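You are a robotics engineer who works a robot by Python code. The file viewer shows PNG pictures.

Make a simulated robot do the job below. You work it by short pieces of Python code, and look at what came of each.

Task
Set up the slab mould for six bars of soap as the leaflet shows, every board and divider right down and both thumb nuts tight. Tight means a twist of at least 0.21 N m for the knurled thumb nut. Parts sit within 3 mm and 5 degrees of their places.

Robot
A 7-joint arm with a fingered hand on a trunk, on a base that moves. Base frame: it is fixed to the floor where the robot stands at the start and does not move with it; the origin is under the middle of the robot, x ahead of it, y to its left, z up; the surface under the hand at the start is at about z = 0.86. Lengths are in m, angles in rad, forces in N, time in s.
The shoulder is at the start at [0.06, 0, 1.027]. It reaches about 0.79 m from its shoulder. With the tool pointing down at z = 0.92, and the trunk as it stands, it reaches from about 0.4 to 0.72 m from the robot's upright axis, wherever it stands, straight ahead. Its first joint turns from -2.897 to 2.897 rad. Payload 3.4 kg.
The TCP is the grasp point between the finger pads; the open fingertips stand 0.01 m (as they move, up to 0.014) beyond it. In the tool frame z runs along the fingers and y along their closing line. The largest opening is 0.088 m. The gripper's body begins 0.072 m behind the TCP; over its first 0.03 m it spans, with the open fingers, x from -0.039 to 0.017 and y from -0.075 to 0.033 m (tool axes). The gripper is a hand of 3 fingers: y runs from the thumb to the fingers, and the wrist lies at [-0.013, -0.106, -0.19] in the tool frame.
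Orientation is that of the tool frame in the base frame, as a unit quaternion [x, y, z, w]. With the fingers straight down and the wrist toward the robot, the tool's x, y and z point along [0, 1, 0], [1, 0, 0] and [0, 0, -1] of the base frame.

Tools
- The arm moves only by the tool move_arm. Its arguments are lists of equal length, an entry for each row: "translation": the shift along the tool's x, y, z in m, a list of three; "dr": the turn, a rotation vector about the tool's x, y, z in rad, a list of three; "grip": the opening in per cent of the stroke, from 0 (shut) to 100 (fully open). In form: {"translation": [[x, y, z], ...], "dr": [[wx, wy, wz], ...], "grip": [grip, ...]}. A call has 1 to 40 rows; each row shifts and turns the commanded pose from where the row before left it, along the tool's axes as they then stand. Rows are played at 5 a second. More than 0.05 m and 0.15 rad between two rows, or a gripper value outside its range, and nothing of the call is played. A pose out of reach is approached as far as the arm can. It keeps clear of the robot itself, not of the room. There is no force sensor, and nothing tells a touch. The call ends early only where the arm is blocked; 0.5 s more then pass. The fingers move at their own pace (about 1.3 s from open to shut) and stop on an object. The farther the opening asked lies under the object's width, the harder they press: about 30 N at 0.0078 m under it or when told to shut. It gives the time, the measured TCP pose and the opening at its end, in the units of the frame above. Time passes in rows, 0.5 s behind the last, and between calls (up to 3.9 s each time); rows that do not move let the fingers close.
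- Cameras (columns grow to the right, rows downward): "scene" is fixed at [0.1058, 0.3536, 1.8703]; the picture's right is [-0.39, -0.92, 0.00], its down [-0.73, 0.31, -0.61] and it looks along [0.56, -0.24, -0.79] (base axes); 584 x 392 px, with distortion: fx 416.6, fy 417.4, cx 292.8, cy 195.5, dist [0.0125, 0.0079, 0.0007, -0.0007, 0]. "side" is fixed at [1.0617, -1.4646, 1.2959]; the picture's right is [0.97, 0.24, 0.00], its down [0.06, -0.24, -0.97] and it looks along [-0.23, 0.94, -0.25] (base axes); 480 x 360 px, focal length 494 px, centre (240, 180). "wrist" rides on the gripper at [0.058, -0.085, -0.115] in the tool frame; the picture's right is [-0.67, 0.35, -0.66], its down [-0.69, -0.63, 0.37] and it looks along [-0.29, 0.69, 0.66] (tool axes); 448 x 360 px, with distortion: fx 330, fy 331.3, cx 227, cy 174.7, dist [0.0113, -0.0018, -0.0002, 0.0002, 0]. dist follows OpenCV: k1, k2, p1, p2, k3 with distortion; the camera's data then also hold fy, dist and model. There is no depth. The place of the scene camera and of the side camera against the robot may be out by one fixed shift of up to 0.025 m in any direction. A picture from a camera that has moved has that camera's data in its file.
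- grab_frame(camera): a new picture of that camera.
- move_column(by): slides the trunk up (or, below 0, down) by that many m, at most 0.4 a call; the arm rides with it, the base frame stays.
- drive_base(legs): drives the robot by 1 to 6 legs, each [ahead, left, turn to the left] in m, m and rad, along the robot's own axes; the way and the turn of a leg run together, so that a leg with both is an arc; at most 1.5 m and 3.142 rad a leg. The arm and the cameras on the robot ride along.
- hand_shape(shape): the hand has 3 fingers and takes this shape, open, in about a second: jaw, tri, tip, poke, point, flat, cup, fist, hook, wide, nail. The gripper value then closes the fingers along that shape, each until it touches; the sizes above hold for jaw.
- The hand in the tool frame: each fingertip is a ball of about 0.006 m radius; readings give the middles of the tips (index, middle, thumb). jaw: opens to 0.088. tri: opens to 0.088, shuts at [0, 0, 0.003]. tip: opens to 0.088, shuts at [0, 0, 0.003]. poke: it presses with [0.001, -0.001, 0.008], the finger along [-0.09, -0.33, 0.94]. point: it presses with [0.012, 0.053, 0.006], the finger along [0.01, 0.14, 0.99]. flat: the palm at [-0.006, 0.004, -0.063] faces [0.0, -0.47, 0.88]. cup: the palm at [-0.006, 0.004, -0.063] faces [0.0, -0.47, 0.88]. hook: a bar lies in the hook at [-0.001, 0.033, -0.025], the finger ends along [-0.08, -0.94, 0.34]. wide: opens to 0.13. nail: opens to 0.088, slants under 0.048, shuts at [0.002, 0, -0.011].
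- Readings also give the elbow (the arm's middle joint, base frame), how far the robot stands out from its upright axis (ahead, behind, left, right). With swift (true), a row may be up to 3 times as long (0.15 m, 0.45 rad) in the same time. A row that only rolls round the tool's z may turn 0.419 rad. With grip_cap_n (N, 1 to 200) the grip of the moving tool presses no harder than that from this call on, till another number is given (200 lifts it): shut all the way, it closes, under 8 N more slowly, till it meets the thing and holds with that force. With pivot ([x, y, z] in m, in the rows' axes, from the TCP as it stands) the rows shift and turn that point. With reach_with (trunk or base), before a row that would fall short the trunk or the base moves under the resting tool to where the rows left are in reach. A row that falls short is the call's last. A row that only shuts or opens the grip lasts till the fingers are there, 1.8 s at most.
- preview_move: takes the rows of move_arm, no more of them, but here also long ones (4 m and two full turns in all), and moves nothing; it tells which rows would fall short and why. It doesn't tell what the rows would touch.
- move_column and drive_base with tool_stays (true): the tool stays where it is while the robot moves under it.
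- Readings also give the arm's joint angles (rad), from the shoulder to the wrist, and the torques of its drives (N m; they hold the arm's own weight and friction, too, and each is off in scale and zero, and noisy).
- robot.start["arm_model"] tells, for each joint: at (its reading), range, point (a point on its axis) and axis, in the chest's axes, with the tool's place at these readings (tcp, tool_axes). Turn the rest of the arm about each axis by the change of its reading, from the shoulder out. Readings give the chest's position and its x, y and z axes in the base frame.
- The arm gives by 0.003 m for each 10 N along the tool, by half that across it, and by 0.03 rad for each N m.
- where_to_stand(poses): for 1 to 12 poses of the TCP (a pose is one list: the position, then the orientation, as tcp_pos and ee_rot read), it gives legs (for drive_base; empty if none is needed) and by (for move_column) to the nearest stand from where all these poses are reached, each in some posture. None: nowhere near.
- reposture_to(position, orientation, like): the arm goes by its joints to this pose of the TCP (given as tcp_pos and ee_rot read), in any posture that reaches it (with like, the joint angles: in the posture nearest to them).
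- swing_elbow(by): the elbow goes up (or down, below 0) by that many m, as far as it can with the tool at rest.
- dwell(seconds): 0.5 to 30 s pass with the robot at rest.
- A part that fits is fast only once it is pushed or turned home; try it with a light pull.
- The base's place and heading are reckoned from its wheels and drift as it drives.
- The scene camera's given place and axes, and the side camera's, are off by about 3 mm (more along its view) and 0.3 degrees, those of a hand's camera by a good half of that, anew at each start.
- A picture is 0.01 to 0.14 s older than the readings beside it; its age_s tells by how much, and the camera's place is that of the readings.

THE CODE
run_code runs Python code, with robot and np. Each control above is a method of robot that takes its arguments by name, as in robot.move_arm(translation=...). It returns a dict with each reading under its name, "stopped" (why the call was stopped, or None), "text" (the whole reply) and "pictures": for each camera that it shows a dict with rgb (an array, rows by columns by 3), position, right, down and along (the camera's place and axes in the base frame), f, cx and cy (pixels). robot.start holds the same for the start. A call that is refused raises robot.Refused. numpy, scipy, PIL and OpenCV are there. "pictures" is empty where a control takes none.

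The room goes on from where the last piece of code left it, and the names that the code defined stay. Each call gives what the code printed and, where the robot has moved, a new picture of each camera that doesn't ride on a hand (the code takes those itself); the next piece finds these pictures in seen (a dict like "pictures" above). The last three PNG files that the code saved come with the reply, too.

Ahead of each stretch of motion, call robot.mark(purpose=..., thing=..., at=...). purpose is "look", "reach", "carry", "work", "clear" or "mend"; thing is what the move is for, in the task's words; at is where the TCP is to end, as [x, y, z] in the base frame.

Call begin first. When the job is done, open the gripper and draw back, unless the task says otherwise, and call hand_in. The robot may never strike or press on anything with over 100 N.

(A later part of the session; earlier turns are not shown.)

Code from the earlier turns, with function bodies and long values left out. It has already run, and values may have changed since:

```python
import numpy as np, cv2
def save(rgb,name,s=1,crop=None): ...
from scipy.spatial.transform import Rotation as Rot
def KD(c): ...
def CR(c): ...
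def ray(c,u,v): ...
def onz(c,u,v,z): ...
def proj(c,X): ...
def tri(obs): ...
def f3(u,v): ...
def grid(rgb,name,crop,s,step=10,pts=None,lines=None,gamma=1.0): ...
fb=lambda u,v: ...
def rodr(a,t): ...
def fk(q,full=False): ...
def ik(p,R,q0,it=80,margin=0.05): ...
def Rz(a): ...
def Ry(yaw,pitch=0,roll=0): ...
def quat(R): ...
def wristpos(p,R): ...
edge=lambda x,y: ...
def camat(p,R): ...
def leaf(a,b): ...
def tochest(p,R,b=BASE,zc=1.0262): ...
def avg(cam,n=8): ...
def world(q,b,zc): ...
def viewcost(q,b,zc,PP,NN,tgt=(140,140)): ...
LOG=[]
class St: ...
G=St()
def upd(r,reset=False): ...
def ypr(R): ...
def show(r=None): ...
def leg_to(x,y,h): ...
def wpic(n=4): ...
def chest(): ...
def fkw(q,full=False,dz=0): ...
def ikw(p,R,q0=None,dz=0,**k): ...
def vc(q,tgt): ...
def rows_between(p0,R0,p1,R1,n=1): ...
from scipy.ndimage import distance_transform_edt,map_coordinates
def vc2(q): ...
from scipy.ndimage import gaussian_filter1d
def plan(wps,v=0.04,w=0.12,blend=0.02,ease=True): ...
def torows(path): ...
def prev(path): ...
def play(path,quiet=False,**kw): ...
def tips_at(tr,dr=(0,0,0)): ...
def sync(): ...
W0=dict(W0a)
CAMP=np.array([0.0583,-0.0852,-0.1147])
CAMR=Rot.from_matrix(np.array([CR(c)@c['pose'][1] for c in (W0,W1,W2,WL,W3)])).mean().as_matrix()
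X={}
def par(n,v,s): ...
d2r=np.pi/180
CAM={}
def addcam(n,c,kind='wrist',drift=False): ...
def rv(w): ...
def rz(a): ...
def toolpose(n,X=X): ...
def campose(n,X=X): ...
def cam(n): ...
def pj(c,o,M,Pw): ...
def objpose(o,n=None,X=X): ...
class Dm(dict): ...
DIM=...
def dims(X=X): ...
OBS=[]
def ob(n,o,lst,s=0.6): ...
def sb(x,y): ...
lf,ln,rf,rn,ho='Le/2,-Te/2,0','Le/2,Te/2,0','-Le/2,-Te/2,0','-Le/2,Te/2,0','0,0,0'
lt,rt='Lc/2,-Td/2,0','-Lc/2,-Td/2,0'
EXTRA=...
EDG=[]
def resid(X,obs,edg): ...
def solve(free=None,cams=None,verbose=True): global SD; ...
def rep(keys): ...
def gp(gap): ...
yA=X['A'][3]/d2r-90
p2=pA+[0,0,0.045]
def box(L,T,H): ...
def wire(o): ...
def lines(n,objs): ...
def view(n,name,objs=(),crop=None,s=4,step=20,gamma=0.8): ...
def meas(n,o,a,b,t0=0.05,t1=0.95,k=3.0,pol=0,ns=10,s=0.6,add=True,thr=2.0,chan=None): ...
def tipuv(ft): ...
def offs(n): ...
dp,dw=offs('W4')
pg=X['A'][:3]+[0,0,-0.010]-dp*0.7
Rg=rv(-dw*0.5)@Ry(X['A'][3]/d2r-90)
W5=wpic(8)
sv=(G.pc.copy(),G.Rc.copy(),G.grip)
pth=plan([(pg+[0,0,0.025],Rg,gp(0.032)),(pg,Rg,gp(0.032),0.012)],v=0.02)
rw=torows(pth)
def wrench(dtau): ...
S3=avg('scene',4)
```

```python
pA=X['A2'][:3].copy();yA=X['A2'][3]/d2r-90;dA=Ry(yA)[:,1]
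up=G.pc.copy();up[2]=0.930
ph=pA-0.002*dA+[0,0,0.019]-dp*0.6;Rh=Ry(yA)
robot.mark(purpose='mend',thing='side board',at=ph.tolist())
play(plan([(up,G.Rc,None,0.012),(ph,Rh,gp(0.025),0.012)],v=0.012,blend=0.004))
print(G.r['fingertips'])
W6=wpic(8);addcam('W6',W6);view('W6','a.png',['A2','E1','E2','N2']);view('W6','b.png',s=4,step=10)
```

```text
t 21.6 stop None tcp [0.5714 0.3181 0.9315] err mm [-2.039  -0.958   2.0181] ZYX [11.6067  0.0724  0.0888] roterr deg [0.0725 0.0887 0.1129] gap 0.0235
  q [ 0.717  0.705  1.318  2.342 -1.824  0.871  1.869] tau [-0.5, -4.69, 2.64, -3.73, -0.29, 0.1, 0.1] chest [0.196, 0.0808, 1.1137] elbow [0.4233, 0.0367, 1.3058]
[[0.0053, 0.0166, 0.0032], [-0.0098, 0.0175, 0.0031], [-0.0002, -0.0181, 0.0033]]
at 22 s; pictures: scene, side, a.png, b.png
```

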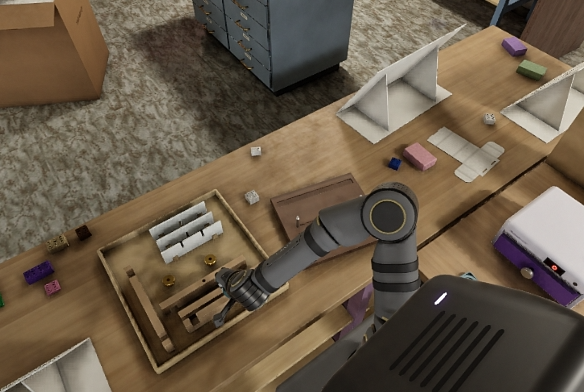

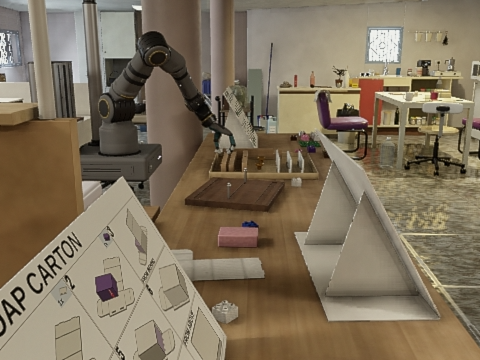

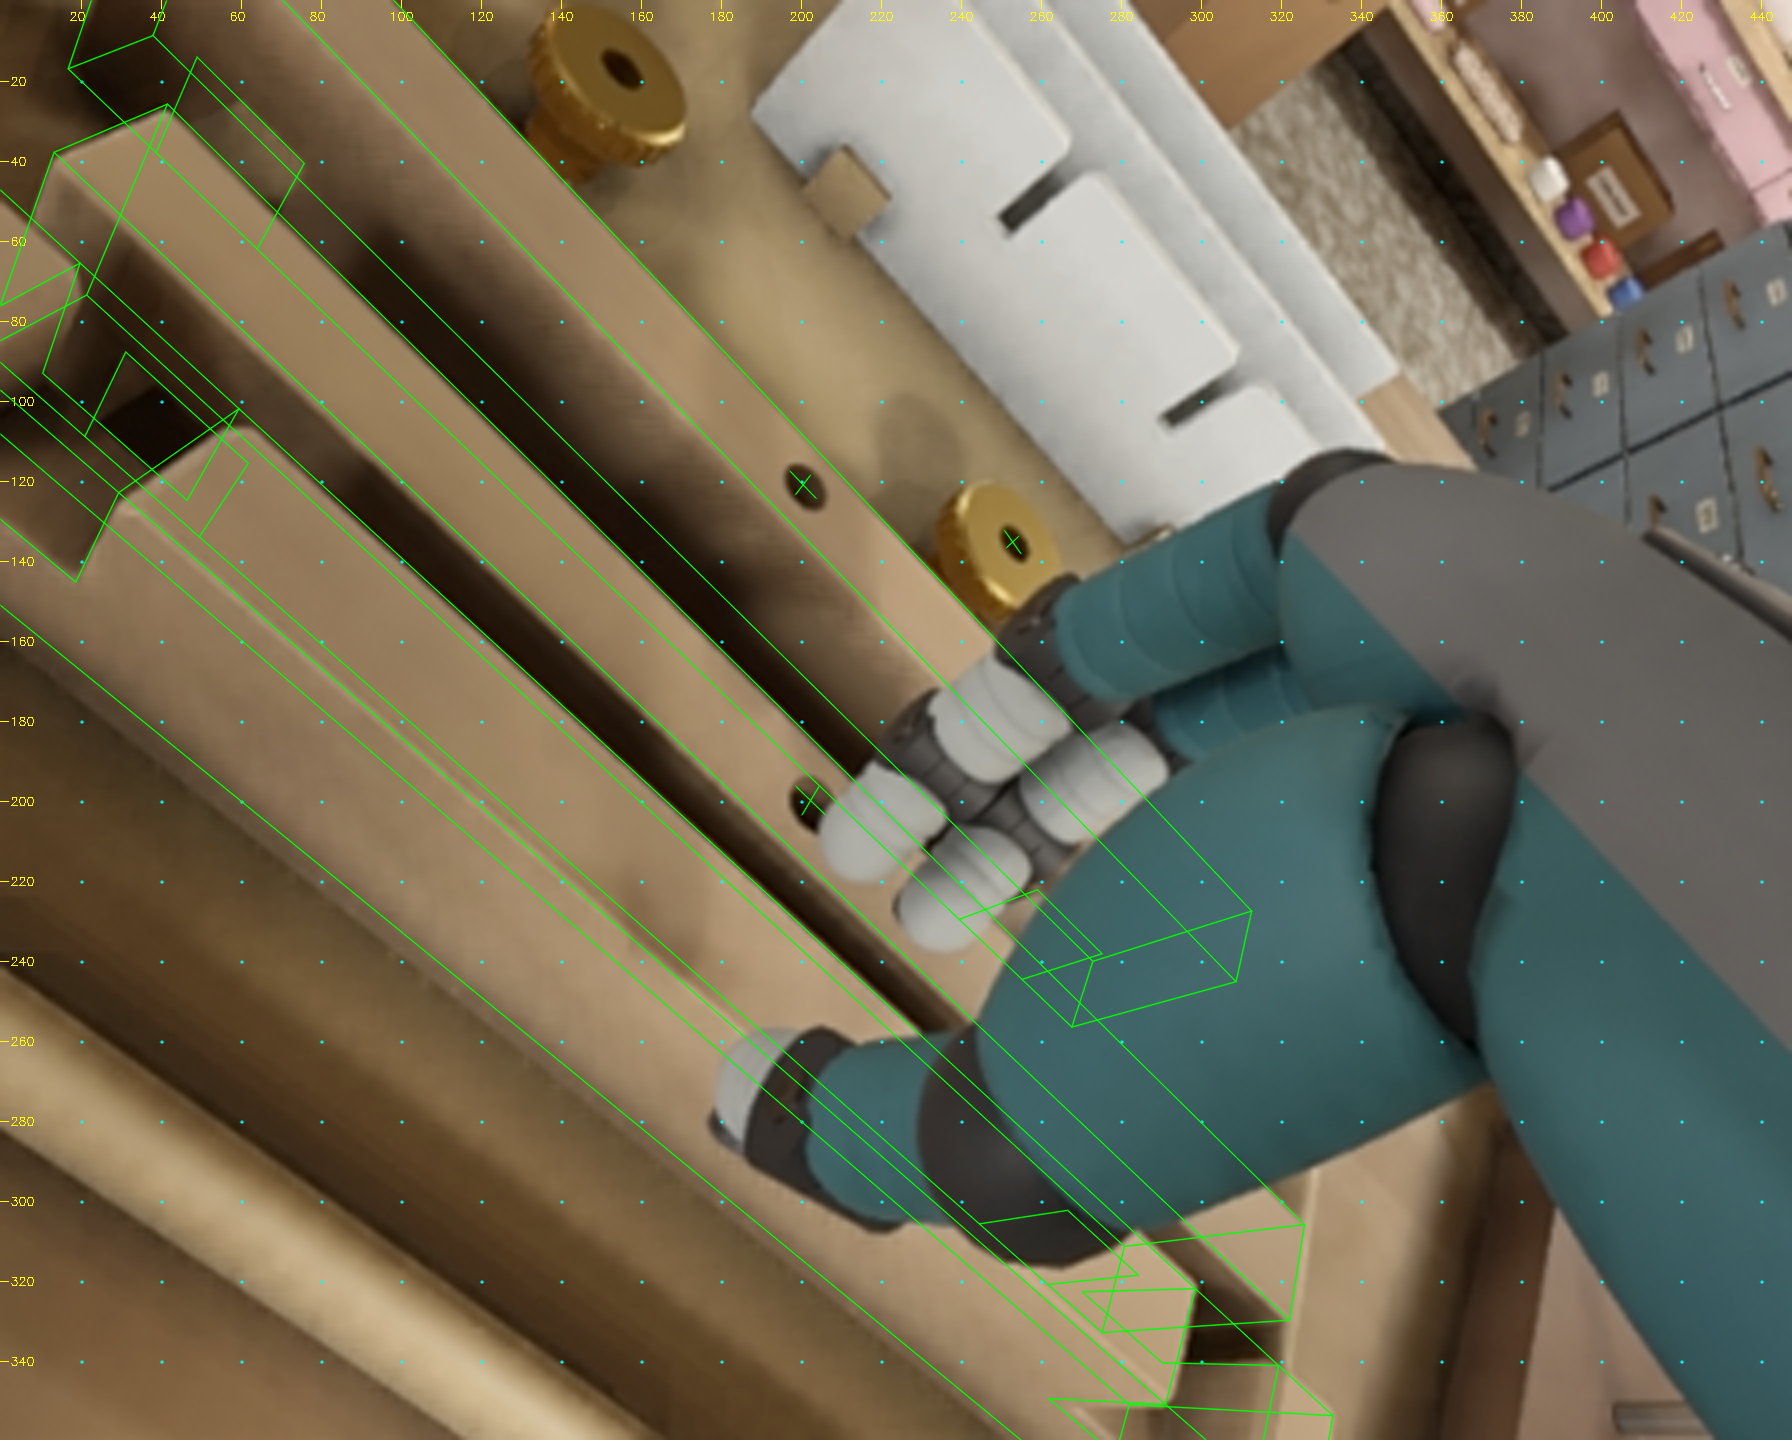

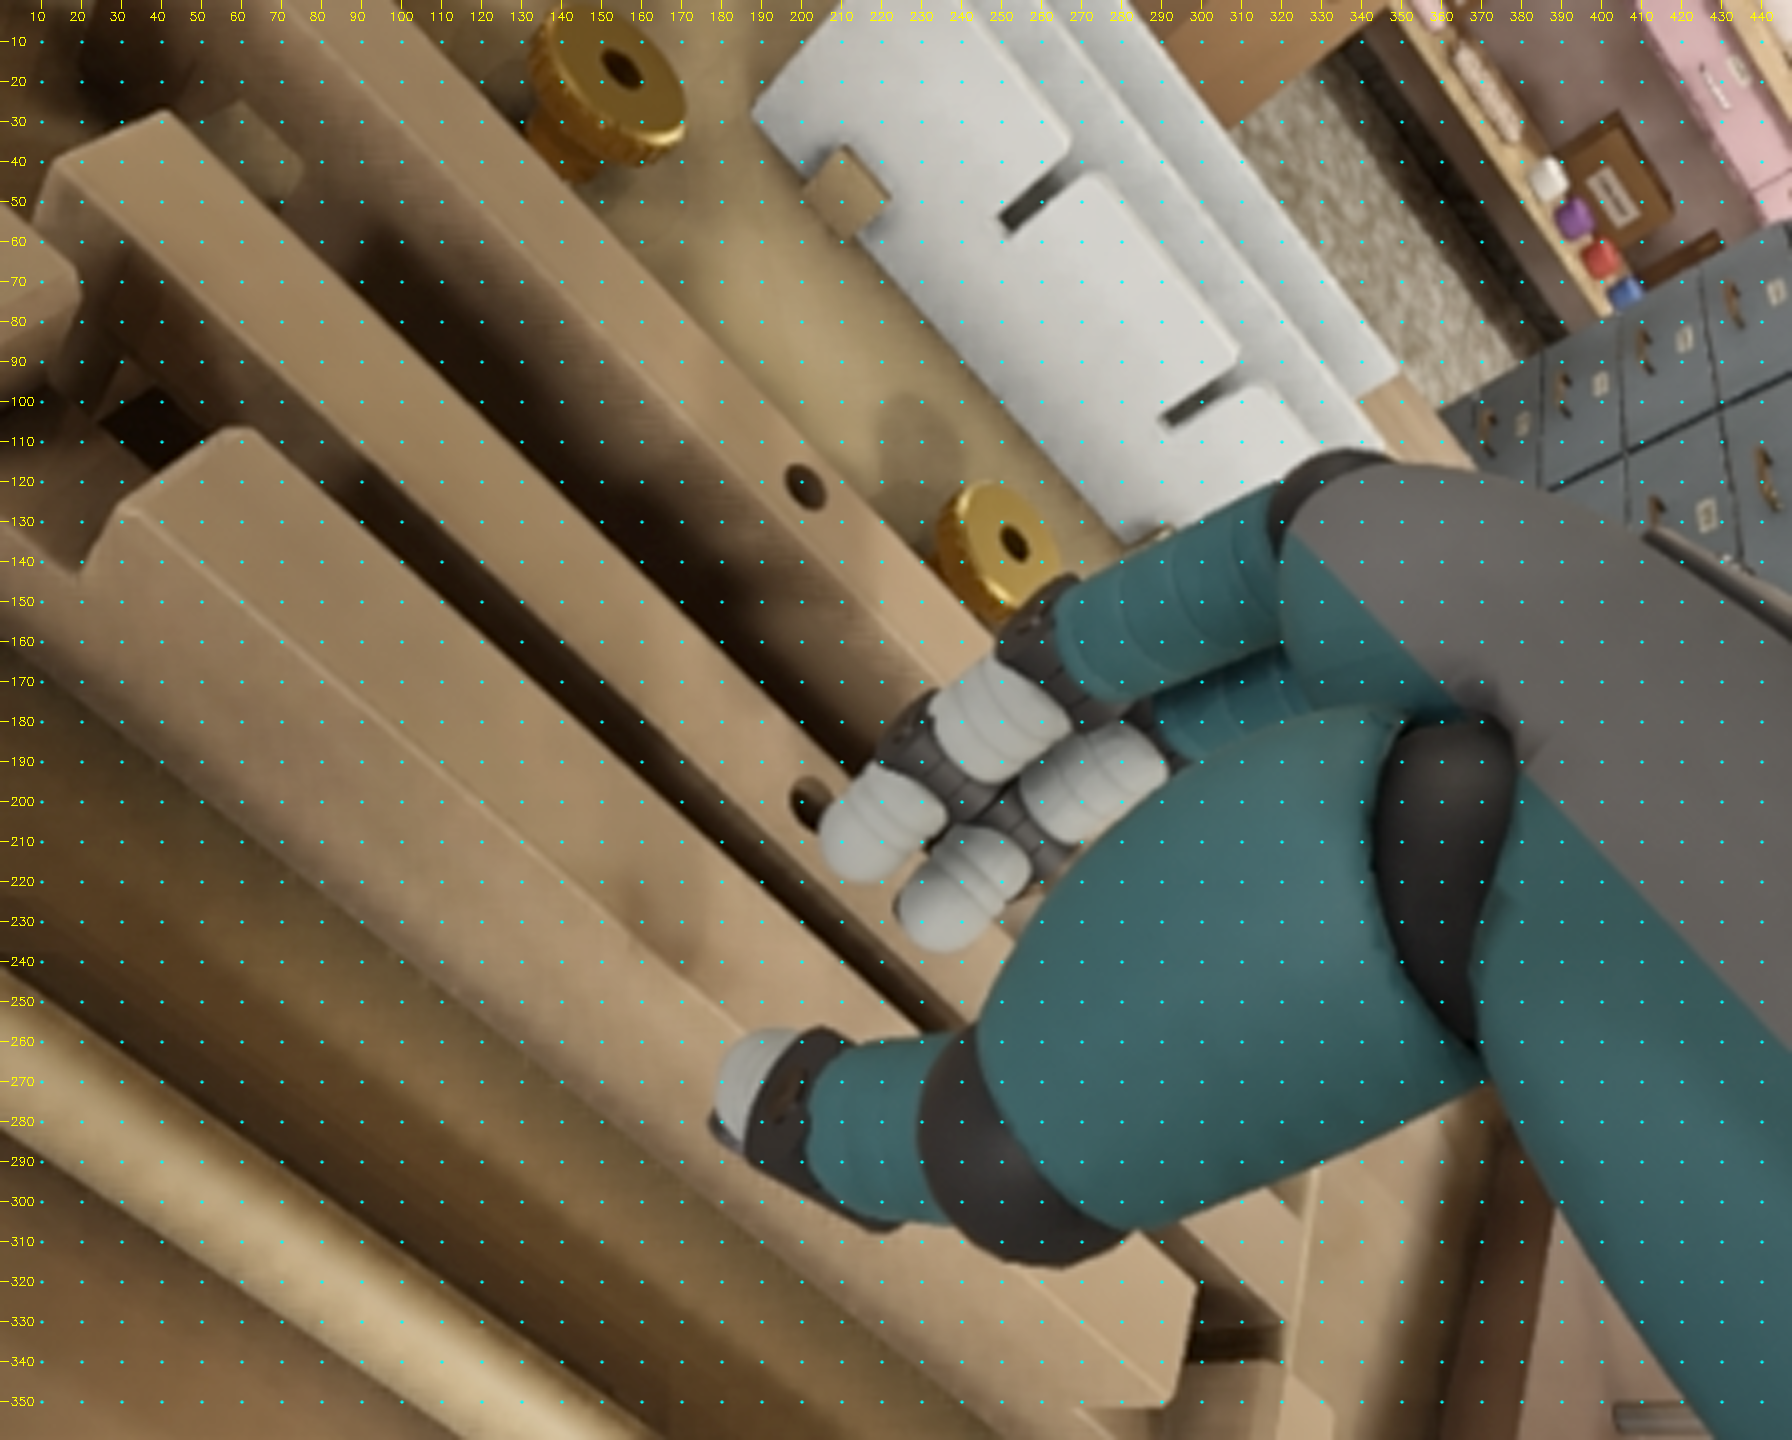

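```python
par('A2',list(X['A2'][:4]),[0.05]*3+[0.1])
DIM['Dsl']=(0.023,0.005);par('Dsl',0.023,0.005);par('Hc',0.05,0.005)
OBS[:]=[(n,o,compile('('+e.replace('-Hc/2','-Dsl')+')','','eval'),uv,s,e.replace('-Hc/2','-Dsl')) for n,o,_,uv,s,e in OBS]
EXTRA.append(lambda X:[(X['A2'][2]-X['B'][2])/2e-4]+[(X[o][2]-X[h][0]-X['B'][2]+X['Hs'][0])/4e-4 for o,h in(('E1','He'),('D1','Hd'),('D2','Hc'))])
ob('W6','E1',[(ho,(201,121.4))],.3);ob('W6','N2',[(ho,(253.2,135.5))],.3);ob('W6','N1',[(ho,(155.2,16.2))],.3);ob('W6','D1',[('Ld/2,Td/2,-Hd',(187.3,28.2)),('Nd,Td/2,-Dsl',(250,56.5)),('-Nd,Td/2,-Dsl',(290.3,105.3))])
ob('W6','E2',[(lf,(41.5,26.5)),(ln,(12.5,39.5)),(rn,(321.5,331))],0.8);ob('W6','D3',[(rt,(348.8,93))])
ob('W6','A2',[('Ns-Wn/2,Ts/2,-Dn',(19,145)),(sb('-i','-'),(299.3,322)),(sb('-i','+'),(292.5,351.5)),(sb('-e','-'),(333,353.5))],1.0)
solve()
for n,(t0,t1) in (('W6',(0.42,0.8)),('W5',(0.56,0.8))):
    meas(n,'A2','-Ls/2,-Ts/2,0','Ls/2,-Ts/2,0',t0,t1);meas(n,'A2','-Ls/2,Ts/2,0','Ls/2,Ts/2,0',0.55,0.82,pol='r',thr=0.8);meas(n,'A2','-Ls/2,Ts/2,-Hs','Ls/2,Ts/2,-Hs',0.45,0.85,k=4,thr=0.8,s=1.0,chan=[0,-1,2])
meas('W6','E2','-Le/2,-Te/2,0','Le/2,-Te/2,0',0.55,0.95);meas('W6','E2','-Le/2,Te/2,0','Le/2,Te/2,0',0.4,0.95,pol='r',thr=0.8,s=1);meas('W6','E1','-Le/2,-Te/2,0','Le/2,-Te/2,0',0.45,0.9)
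solve();rep([k for k in X if not k.startswith('p_')]+['p_W5','p_W6']);print(tipuv(G.r['fingertips']))
def intool(n,o,pt=(0,0,0)):
    p,R=toolpose(n);po,Ro=objpose(o,n);return R.T@(po+Ro@np.array(pt)-p)*1000
print(intool('W6','A2'),intool('W6','E2'),intool('W5','A2'),offs('W6'))
```

```text
rms 0.57 n 476 it 2
W6 A2 -Ls/2,-Ts/2,0 | Ls/2,-Ts/2,0 [0.8, 0.7, 0.6, 0.5, 0.4, 0.3, 0.2, 0.1, 0.0, -0.1]
W6 A2 -Ls/2,Ts/2,0 | Ls/2,Ts/2,0 [-0.8, -0.6, -0.3, -0.3, -0.4, -0.4, -0.5, -0.6, -0.7, -0.8]
W6 A2 -Ls/2,Ts/2,-Hs | Ls/2,Ts/2,-Hs [0.9, 0.9, 0.7, 0.6, 0.5, 0.4, 0.2, 0.1, 0.0, 0.1]
W5 A2 -Ls/2,-Ts/2,0 | Ls/2,-Ts/2,0 [-0.0, -0.0, -0.1, -0.1, -0.2, -0.2, -0.3, -0.3, -0.3, -0.3]
W5 A2 -Ls/2,Ts/2,0 | Ls/2,Ts/2,0 [-0.8, -0.8, -0.7, -0.8, -0.9, -1.0, -0.9, -1.2, -1.2, -1.1]
W5 A2 -Ls/2,Ts/2,-Hs | Ls/2,Ts/2,-Hs [0.7, 0.7, 0.7, 0.5, 0.4, 0.4, 0.2, 0.1, 0.1, -0.1]
W6 E2 -Le/2,-Te/2,0 | Le/2,-Te/2,0 [-0.1, -0.2, -0.2, -0.2, -0.2, -0.4, -0.4, -0.4, -0.7, -0.9]
W6 E2 -Le/2,Te/2,0 | Le/2,Te/2,0 [0.3, 0.2, 0.2, 0.3, 0.3, 0.2, 0.1, -0.2, -0.3, -0.3]
W6 E1 -Le/2,-Te/2,0 | Le/2,-Te/2,0 [-0.1, -0.3, -0.4, -0.3, -0.4, -0.2, -0.3, -0.3]
rms 0.55 n 564 it 2
he [0.19, 1.95, 0.18, 0.11, -0.01, 0.0] ± [1.13, 0.98, 1.76, 0.09, 0.08, 0.14]
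scene [6.29, -7.42, -2.32, 0.18, -0.17, -0.12] ± [4.01, 4.35, 4.4, 0.2, 0.24, 0.16]
side [7.65, -0.76, -1.75, 0.11, -0.07, -0.08] ± [8.88, 13.6, 9.03, 0.31, 0.39, 0.31]
drift [-0.06, 0.37, 0.12] ± [1.09, 1.09, 0.1]
Ls [244.56] ± [0.87]
Ts [17.46] ± [0.11]
Hs [42.81] ± [0.31]
Ns [97.77] ± [0.36]
Wn [20.29] ± [0.29]
Dn [20.23] ± [0.55]
Le [235.81] ± [0.76]
Te [17.12] ± [0.14]
He [39.5] ± [0.57]
Ng [93.07] ± [0.37]
Wg [19.03] ± [0.43]
Lg [246.39] ± [1.12]
Hst [47.33] ± [0.68]
Ld [174.61] ± [0.88]
Lc [167.87] ± [0.89]
Hd [54.26] ± [0.87]
Hc [49.36] ± [1.1]
Td [3.14] ± [0.48]
Bx [267.95] ± [1.84]
By [247.77] ± [1.58]
Lsl [177.33] ± [2.67]
Wsl [5.0] ± [2.0]
Nd [30.34] ± [0.29]
Wm [18.83] ± [0.6]
Dm [20.17] ± [0.8]
A [552.17, 305.96, 910.48, 101.06] ± [0.99, 1.07, 1.92, 0.18]
B [639.2, 511.68, 910.45, 12.12] ± [1.31, 1.33, 1.92, 0.17]
E2 [603.63, 329.21, 906.9, 101.53] ± [1.04, 1.09, 1.92, 0.16]
E1 [643.14, 366.59, 907.02, 102.16] ± [1.15, 1.15, 1.93, 0.19]
D1 [772.94, 361.25, 921.78, 102.14] ± [1.57, 1.29, 2.12, 0.49]
D2 [818.16, 369.53, 917.0, 101.94] ± [2.01, 1.4, 2.17, 0.48]
D3 [861.26, 379.06, 916.99, 102.09] ± [2.26, 1.47, 2.17, 0.54]
M [710.51, -20.69, 882.46, 88.81] ± [1.3, 1.24, 2.25, 0.17]
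N1 [691.4, 449.9, 890.24] ± [1.32, 1.3, 1.98]
N2 [706.81, 334.03, 890.22] ± [1.31, 1.18, 1.98]
A2 [576.93, 319.77, 910.49, 101.9] ± [1.02, 1.09, 1.91, 0.17]
Dsl [23.66] ± [0.92]
p_W5 [0.66, -0.03, -0.24, 0.01, 0.02, -0.03] ± [0.48, 0.45, 0.5, 0.07, 0.07, 0.07]
p_W6 [-0.02, 0.42, -0.09, -0.01, -0.01, -0.01] ± [0.45, 0.44, 0.47, 0.07, 0.06, 0.06]
[[213.7708 208.3095]
 [234.9015 226.6324]
 [191.5974 274.6122]]
[ 0.1628  4.8751 20.8193] [ 4.0336 32.928  24.4062] [ 8.1095 23.5151  8.6109] (array([-0.0012, -0.0004,  0.0018]), array([0.0007, 0.0005, 0.0023]))
at 22 s; pictures: none, as the robot has not moved
```

```python
def rel(dx=0,dy=0,dz=0): return G.pc+G.Rc@np.array([dx,dy,dz])/1000
def grip_to(g,cap=None,hold=0):
    kw={} if cap is None else dict(grip_cap_n=cap)
    return play([(G.pc.copy(),G.Rc.copy(),g)]*(1+hold),**kw)
w1=rel(0,3.0,8);w2=rel(0,3.0,16.0);w3=rel(0,0.5,20.5)
robot.mark(purpose='mend',thing='side board',at=w3.tolist())
path=plan([(w1,G.Rc,None,0.006),(w2,G.Rc,None,0.004),(w3,G.Rc,None,0.003)],v=0.006,blend=0.001)
play(path+[(w3,G.Rc.copy(),0.)],grip_cap_n=10)
print(G.r['fingertips'])
W7=wpic(6);addcam('W7',W7);view('W7','a.png',['A2','E1','E2','N2'])
```

```text
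t 24.6 stop None tcp [0.5746 0.319  0.9093] err mm [ 0.671  -0.1576  0.3181] ZYX [11.4454 -0.0162  0.1613] roterr deg [ 0.1613  0.0162 -0.0484] gap 0.0139
  q [ 0.646  0.763  1.222  2.332 -1.923  0.885  1.936] tau [-0.58, -5.32, 2.72, -3.17, -0.22, 0.16, 0.14] chest [0.196, 0.0808, 1.1137] elbow [0.441, 0.0452, 1.2953]
[[0.005, 0.0133, 0.0037], [-0.009, 0.0134, 0.0027], [-0.0004, -0.0136, 0.0028]]
at 25 s; pictures: scene, side, a.png
```

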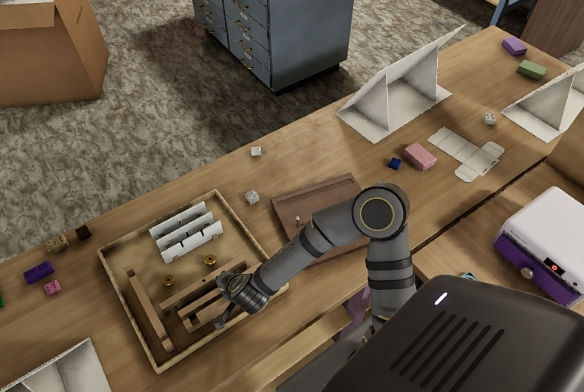

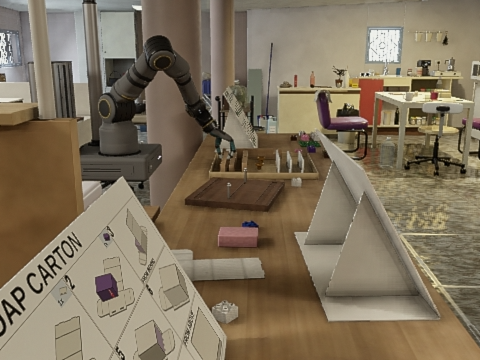

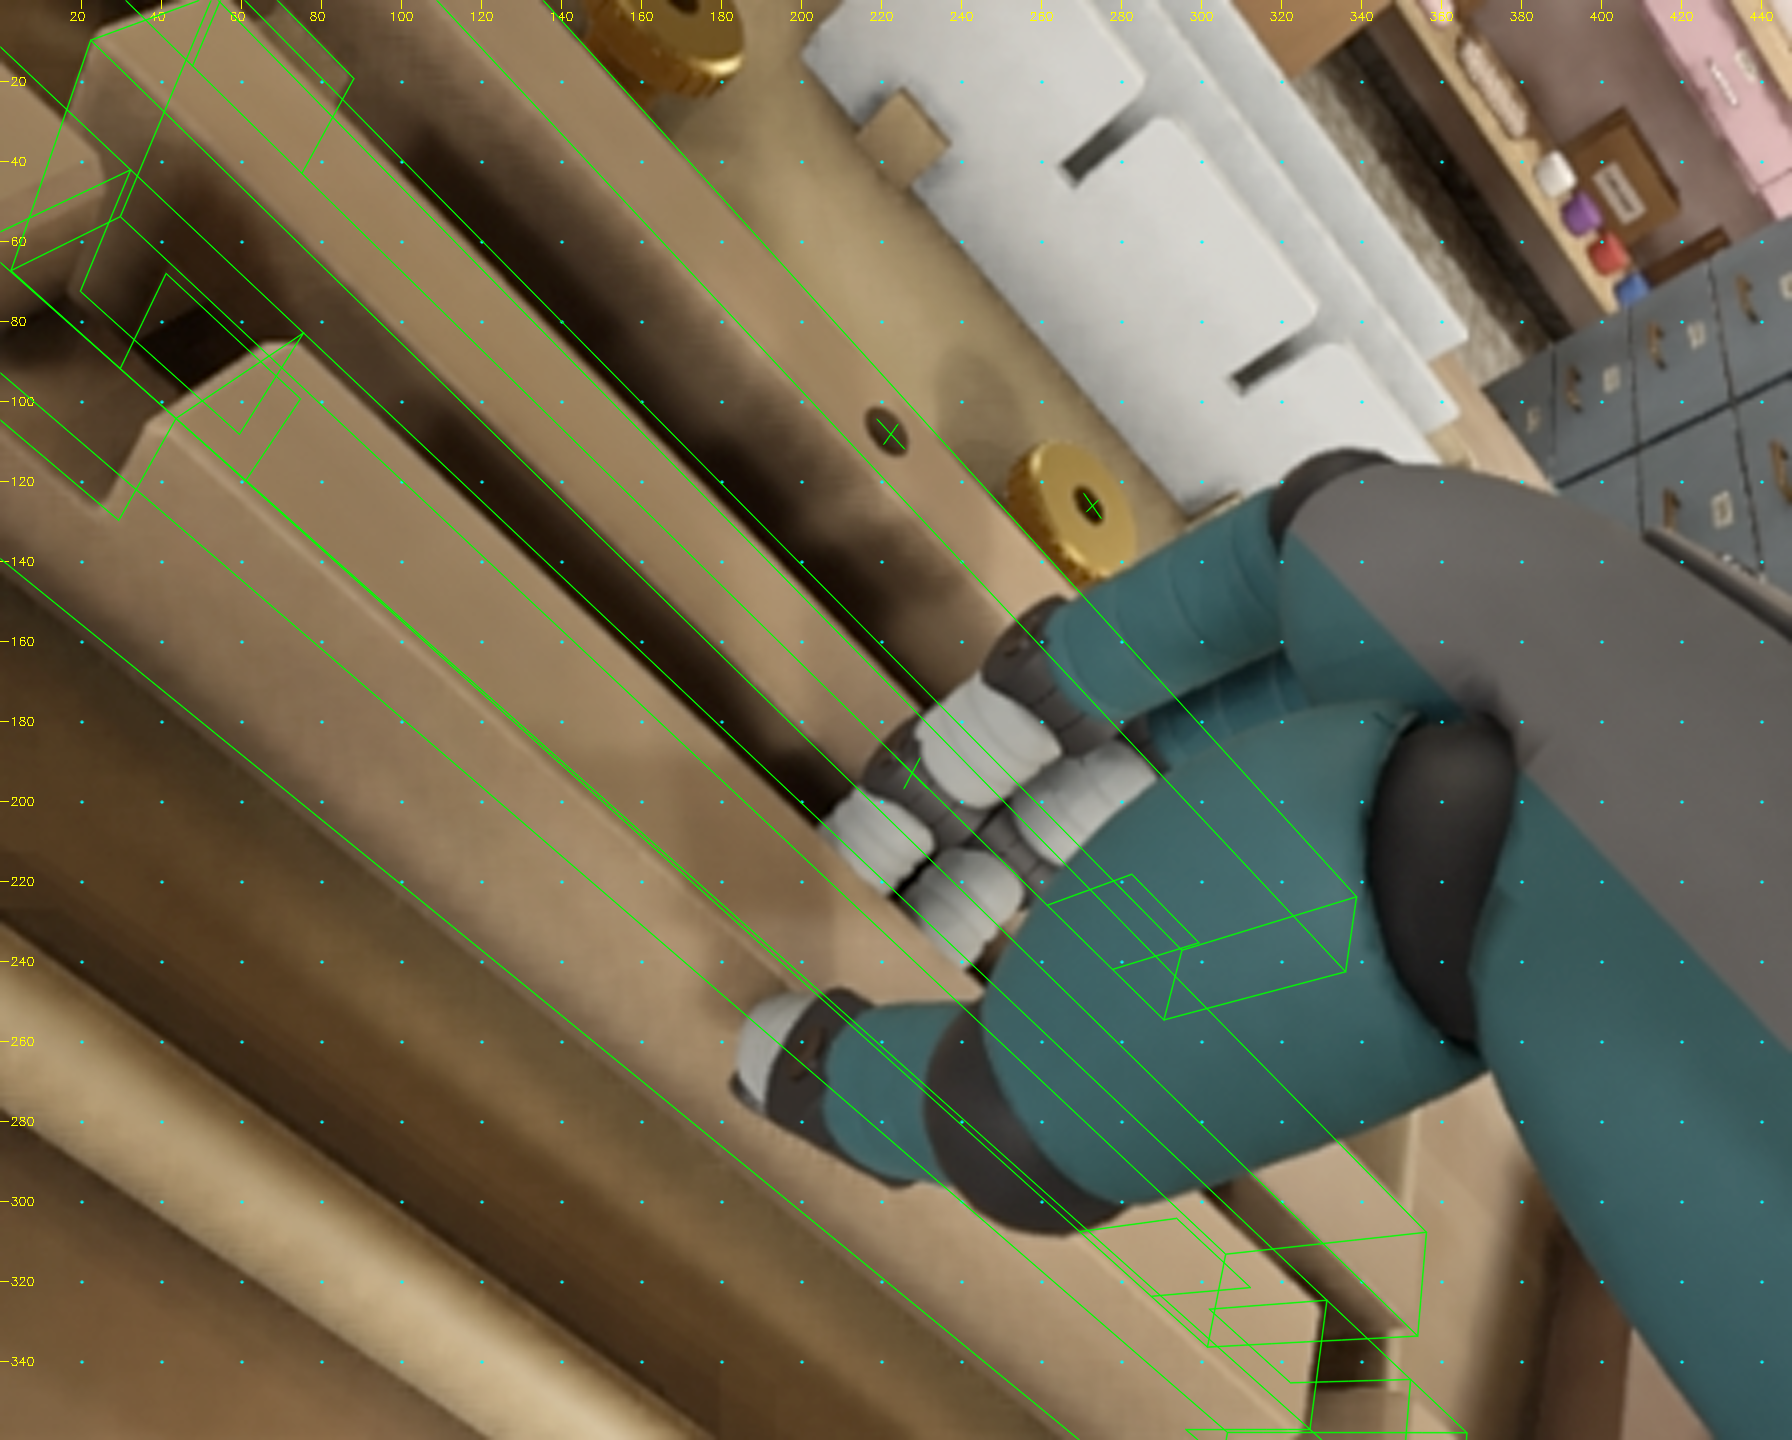

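```python
z0=G.pc[2]
a=rel(0,-2,-2.0);b=rel(0,-12,-2.0);c=rel(0,-14,0.2)
robot.mark(purpose='mend',thing='side board',at=c.tolist())
path=plan([(a,G.Rc,None,0.004),(b,G.Rc,None,0.006),(c,G.Rc,None,0.004)],v=0.005,blend=0.001)
play(path+[(c,G.Rc.copy(),gp(0.028))])
print(G.r['fingertips'])
W8=wpic(6);addcam('W8',W8)
par('A3',list(X['A2'][:3]-0.0145*dA)+[X['A2'][3]],[0.01,0.01,0.0003,0.05])
view('W8','a.png',['A3','E1','E2','N2'])
```

```text
t 26.6 stop None tcp [0.5601 0.3164 0.909 ] err mm [-0.1097  0.032   0.2181] ZYX [11.4454 -0.0162  0.1613] roterr deg [ 0.1613  0.0162 -0.0484] gap 0.026
  q [ 0.654  0.744  1.243  2.379 -1.93   0.895  1.977] tau [-0.13, -5.55, 2.9, -3.16, -0.19, 0.13, 0.07] chest [0.196, 0.0807, 1.1137] elbow [0.4378, 0.0458, 1.299]
[[0.0044, 0.0198, 0.0038], [-0.0103, 0.0203, 0.0032], [0.0001, -0.0202, 0.0029]]
at 27 s; pictures: scene, side, a.png
```

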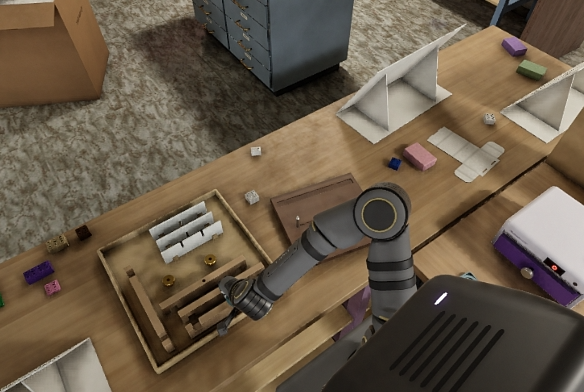

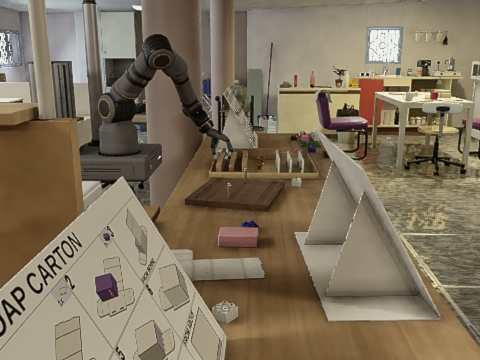

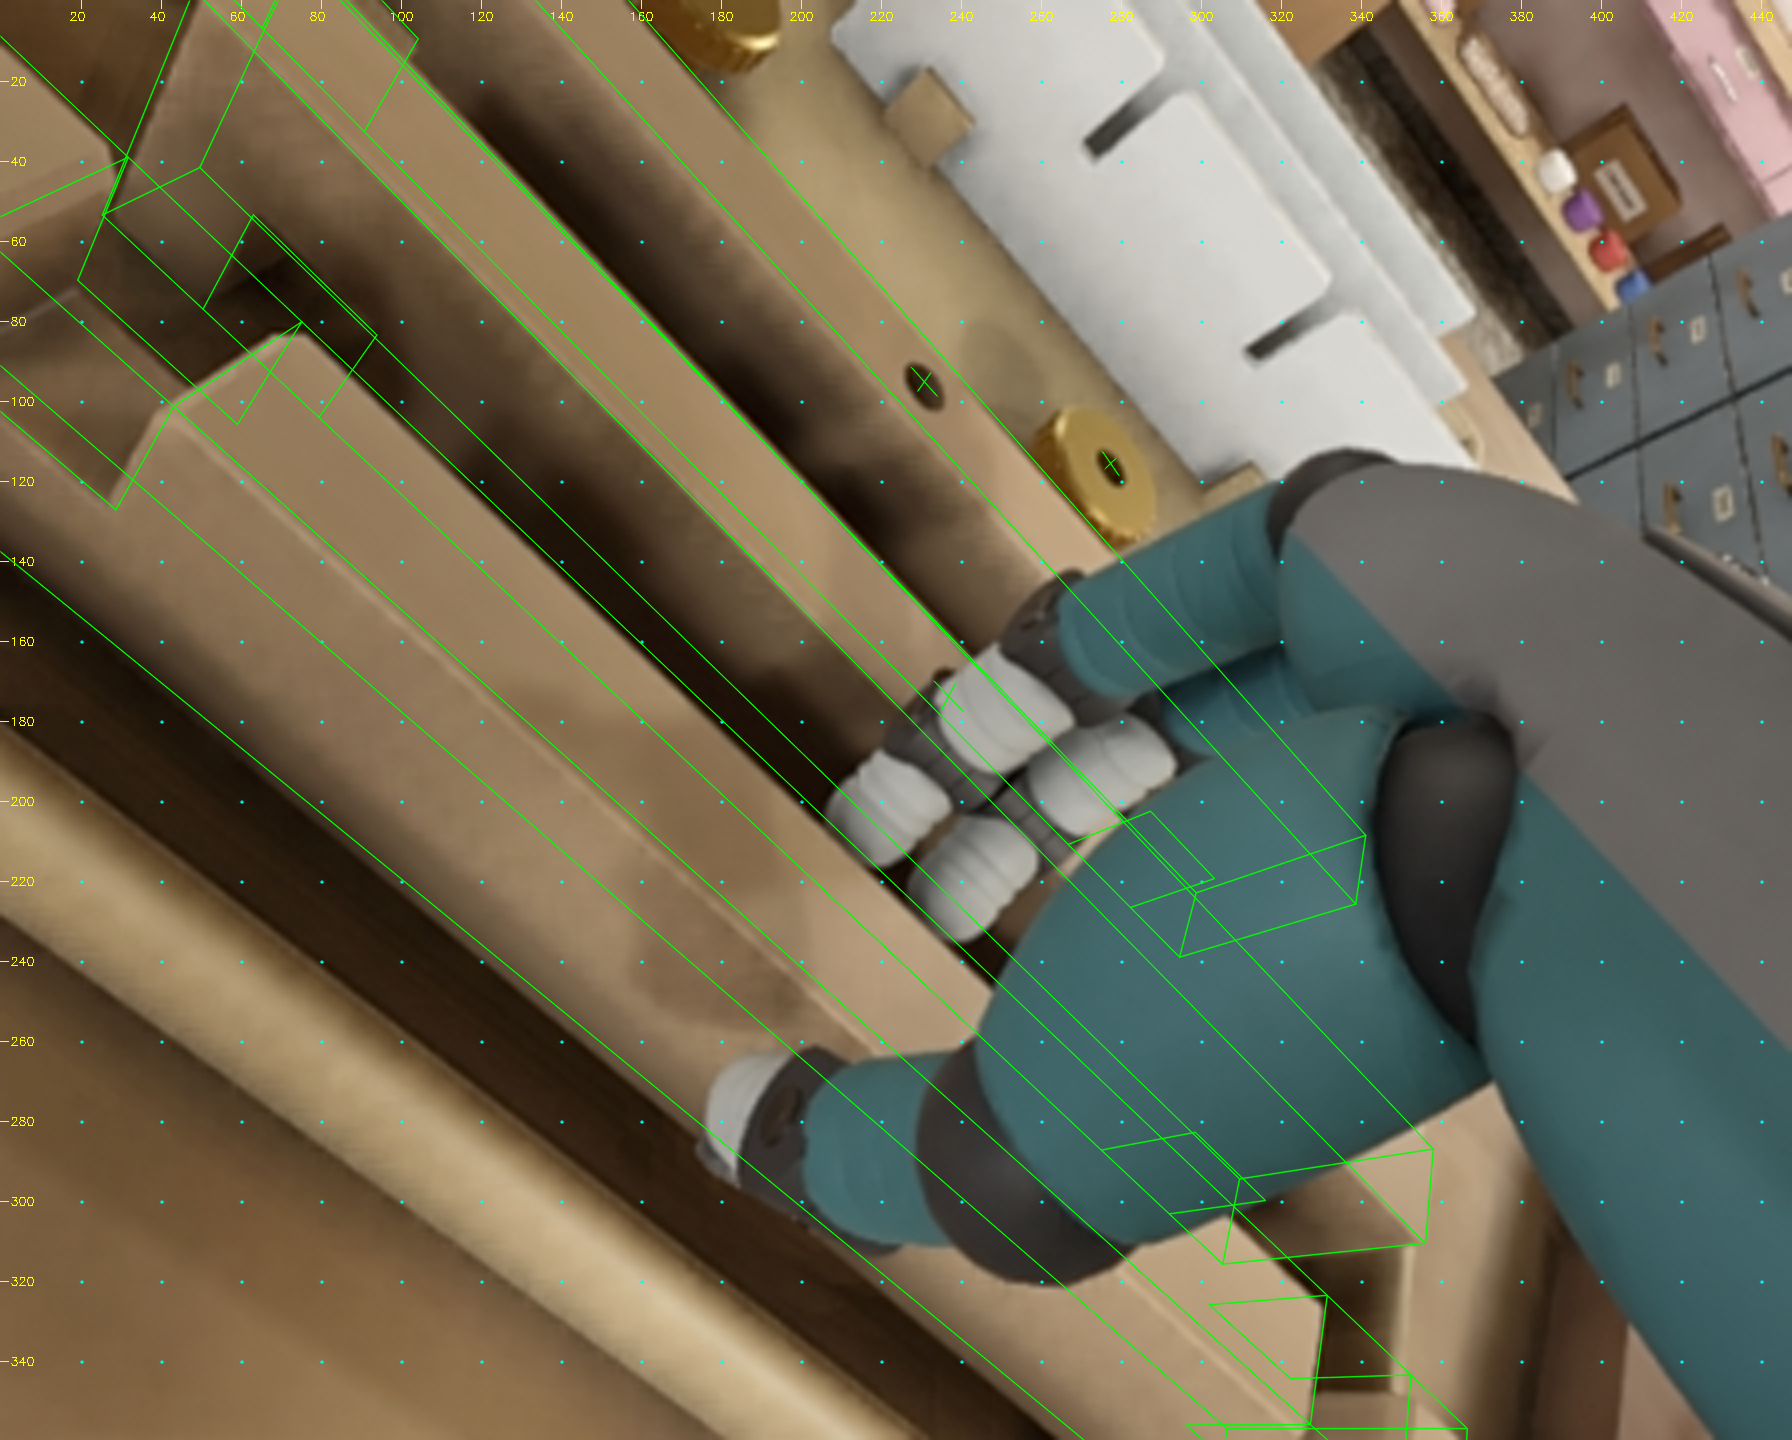

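```python
HM=np.zeros((360,448),np.uint8)
cv2.fillPoly(HM,[np.array([(197,205),(213,183),(243,155),(260,136),(320,108),(448,120),(448,360),(392,360),(368,282),(284,320),(258,328),(218,324),(167,294),(172,258),(200,242),(218,240)])],1)
def meas(n,o,a,b,t0=0.03,t1=0.97,k=3.0,pol=0,ns=14,s=0.6,add=True,thr=2.0,chan=None,quiet=False,mask=True):
    c=CAM[n]['c'];f=c['f32'];d=dims();c0,M=campose(n);p,R=objpose(o,n)
    A=np.array(eval(a,{},d),float);B=np.array(eval(b,{},d),float);t=np.linspace(t0,t1,ns)
    Pw=(A+np.outer(t,B-A))@R.T+p;uv=pj(c,c0,M,Pw);tg=uv[-1]-uv[0];ln=np.linalg.norm(tg);tg/=ln;nr=np.array([-tg[1],tg[0]])
    ss=np.arange(-k-1,k+1.01,0.25);T=[];U=[];O=[];hw=np.clip(ln/ns/2,0.5,3)
    for ti,q in zip(t,uv):
        if not(3<q[0]<f.shape[1]-4 and 3<q[1]<f.shape[0]-4):continue
        if mask and CAM[n]['kind']=='wrist' and HM[int(q[1]),int(q[0])]:continue
        g=q+ss[:,None,None]*nr+np.linspace(-hw,hw,5)[None,:,None]*tg
        pr=np.stack([map_coordinates(f[...,j],[g[...,1],g[...,0]],order=1,mode='nearest').mean(1) for j in range(3)],1)
        if chan is not None: pr=(pr@np.array(chan,float))[:,None]
        if pol in('r','v'): sc=gaussian_filter1d(pr.mean(1)-pr.mean(),3,order=2)*16*(-1 if pol=='r' else 1)
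        else:
            gr=gaussian_filter1d(pr,2,axis=0,order=1)*4;sc=np.linalg.norm(gr,axis=1)/np.sqrt(pr.shape[1]) if pol==0 else pol*gr.mean(1)
        i=4+np.argmax(sc[4:-4])
        if sc[i]<thr or sc[i]<sc[i-1] or sc[i]<sc[i+1]:continue
        off=ss[i]+0.25*0.5*(sc[i-1]-sc[i+1])/(sc[i-1]-2*sc[i]+sc[i+1]-1e-9)
        T.append(ti);U.append(q+off*nr);O.append(off)
    if not quiet: print(n,o,a,'|',b,np.round(O,1).tolist())
    if add and T: EDG.append((n,o,compile('('+a+')','','eval'),compile('('+b+')','','eval'),np.array(T),np.array(U),nr,s))
def drop(n,o=None):
    EDG[:]=[e for e in EDG if not(e[0]==n and (o is None or e[1]==o))]
def side_edges(n,o,k=3,bottom=True,quiet=False):
    drop(n,o)
    meas(n,o,'-Ls/2,-Ts/2,0','Ls/2,-Ts/2,0',0.17,0.83,k=k,ns=22,quiet=quiet)
    meas(n,o,'-Ls/2,Ts/2,0','Ls/2,Ts/2,0',0.17,0.83,k=k,ns=22,pol='r',thr=0.8,s=0.8,quiet=quiet)
    if bottom: meas(n,o,'-Ls/2,Ts/2,-Hs','Ls/2,Ts/2,-Hs',0.05,0.95,k=k,ns=22,thr=0.8,s=0.8,chan=[0,-1,2],quiet=quiet)
    meas(n,o,'Ns-Wn/2,Ts/2,-Dn','Ns-Wn/2,Ts/2,0',0.15,0.7,k=k,ns=4,thr=1,quiet=quiet)
    meas(n,o,'-Ns+Wn/2,Ts/2,0','-Ns+Wn/2,-Ts/2,0',0.25,0.8,k=k,ns=4,thr=1,quiet=quiet)
ob('W8','E1',[(ho,(230.4,96))],.3);ob('W8','N2',[(ho,(277.2,116.5))],.3);ob('W8','D1',[('Nd,Td/2,-Dsl',(271.7,37)),('-Nd,Td/2,-Dsl',(312,88.7))])
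side_edges('W8','A3',k=4);solve(['A3','p_W8'],['W8']);side_edges('W8','A3',k=2);solve(['A3','p_W8'],['W8']);rep(['A3','p_W8'])
e=intool('W8','A3');print(e,intool('W8','E2'),ypr(toolpose('W8')[1]))
if abs(e[1])<3:
    w=rel(e[0]*0+0,e[1],8.5)
    robot.mark(purpose='reach',thing='side board',at=w.tolist())
    path=plan([(w,G.Rc,None,0.004)],v=0.004)
    play(path+[(w,G.Rc.copy(),0.)],grip_cap_n=25);print(G.r['fingertips'])
    W9=wpic(6);addcam('W9',W9);view('W9','a.png',['A3','E1','E2','N2'])
```

```text
W8 A3 -Ls/2,-Ts/2,0 | Ls/2,-Ts/2,0 [-3.1, -3.0, -2.3, -2.2, -2.2, -2.0, -2.0, -2.0, -2.0, -1.9, -1.7]
W8 A3 -Ls/2,Ts/2,0 | Ls/2,Ts/2,0 [-3.4, -3.5, -3.5, -3.4, -2.9, -2.8, -3.1, -3.0, -2.8, -2.8, -2.5, -2.6, -2.4, -2.2]
W8 A3 -Ls/2,Ts/2,-Hs | Ls/2,Ts/2,-Hs [-3.7, -3.7, -3.6, -3.2, -3.1, -2.9, -2.8, -2.7, -2.6, -2.4, -2.3, -1.7, 2.6]
W8 A3 Ns-Wn/2,Ts/2,-Dn | Ns-Wn/2,Ts/2,0 [-2.9, -2.9, -3.1, -3.0]
W8 A3 -Ns+Wn/2,Ts/2,0 | -Ns+Wn/2,-Ts/2,0 [-0.8, -0.7, -0.6, -0.6]
rms 0.8 n 54 it 4
W8 A3 -Ls/2,-Ts/2,0 | Ls/2,-Ts/2,0 [0.1, 0.1, 0.1, 0.1, 0.1, 0.1, 0.1, 0.1, -0.0, -0.0, 0.1]
W8 A3 -Ls/2,Ts/2,0 | Ls/2,Ts/2,0 [0.2, 0.1, 0.1, 0.0, 0.1, -0.0, -0.3, -0.3, -0.2, -0.1, -0.1, -0.2, -0.1, -0.0]
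W8 A3 -Ls/2,Ts/2,-Hs | Ls/2,Ts/2,-Hs [-0.2, -0.2, -0.2, -0.2, -0.1, -0.2, -0.2, -0.2, -0.2, -0.1, -0.2, 0.3, 0.2]
W8 A3 Ns-Wn/2,Ts/2,-Dn | Ns-Wn/2,Ts/2,0 [0.1, 0.0, -0.1, 0.0]
W8 A3 -Ns+Wn/2,Ts/2,0 | -Ns+Wn/2,-Ts/2,0 [-0.2, -0.1, 0.0, 0.1]
rms 0.25 n 54 it 1
A3 [561.71, 317.64, 910.58, 101.46] ± [0.45, 0.23, 0.25, 0.11]
p_W8 [0.69, 0.48, 0.06, 0.01, -0.03, 0.02] ± [0.47, 0.2, 0.26, 0.08, 0.06, 0.07]
[ 0.2044  0.9322 -1.462 ] [ 3.1389 44.3122  2.2437] [11.557  -0.0273  0.0674]
t 29.2 stop None tcp [0.5614 0.3181 0.9011] err mm [0.2767 1.5463 0.8181] ZYX [11.4454 -0.0162  0.1613] roterr deg [ 0.1613  0.0162 -0.0484] gap 0.0104
  q [ 0.628  0.77   1.206  2.372 -1.967  0.904  2.   ] tau [-0.07, -5.99, 3.25, -3.37, -0.33, 0.19, 0.09] chest [0.1961, 0.0808, 1.1137] elbow [0.4439, 0.0461, 1.2934]
[[0.0029, 0.0107, 0.0019], [-0.009, 0.0112, 0.0024], [0.0, -0.013, 0.0017]]
at 29 s; pictures: scene, side, a.png
```

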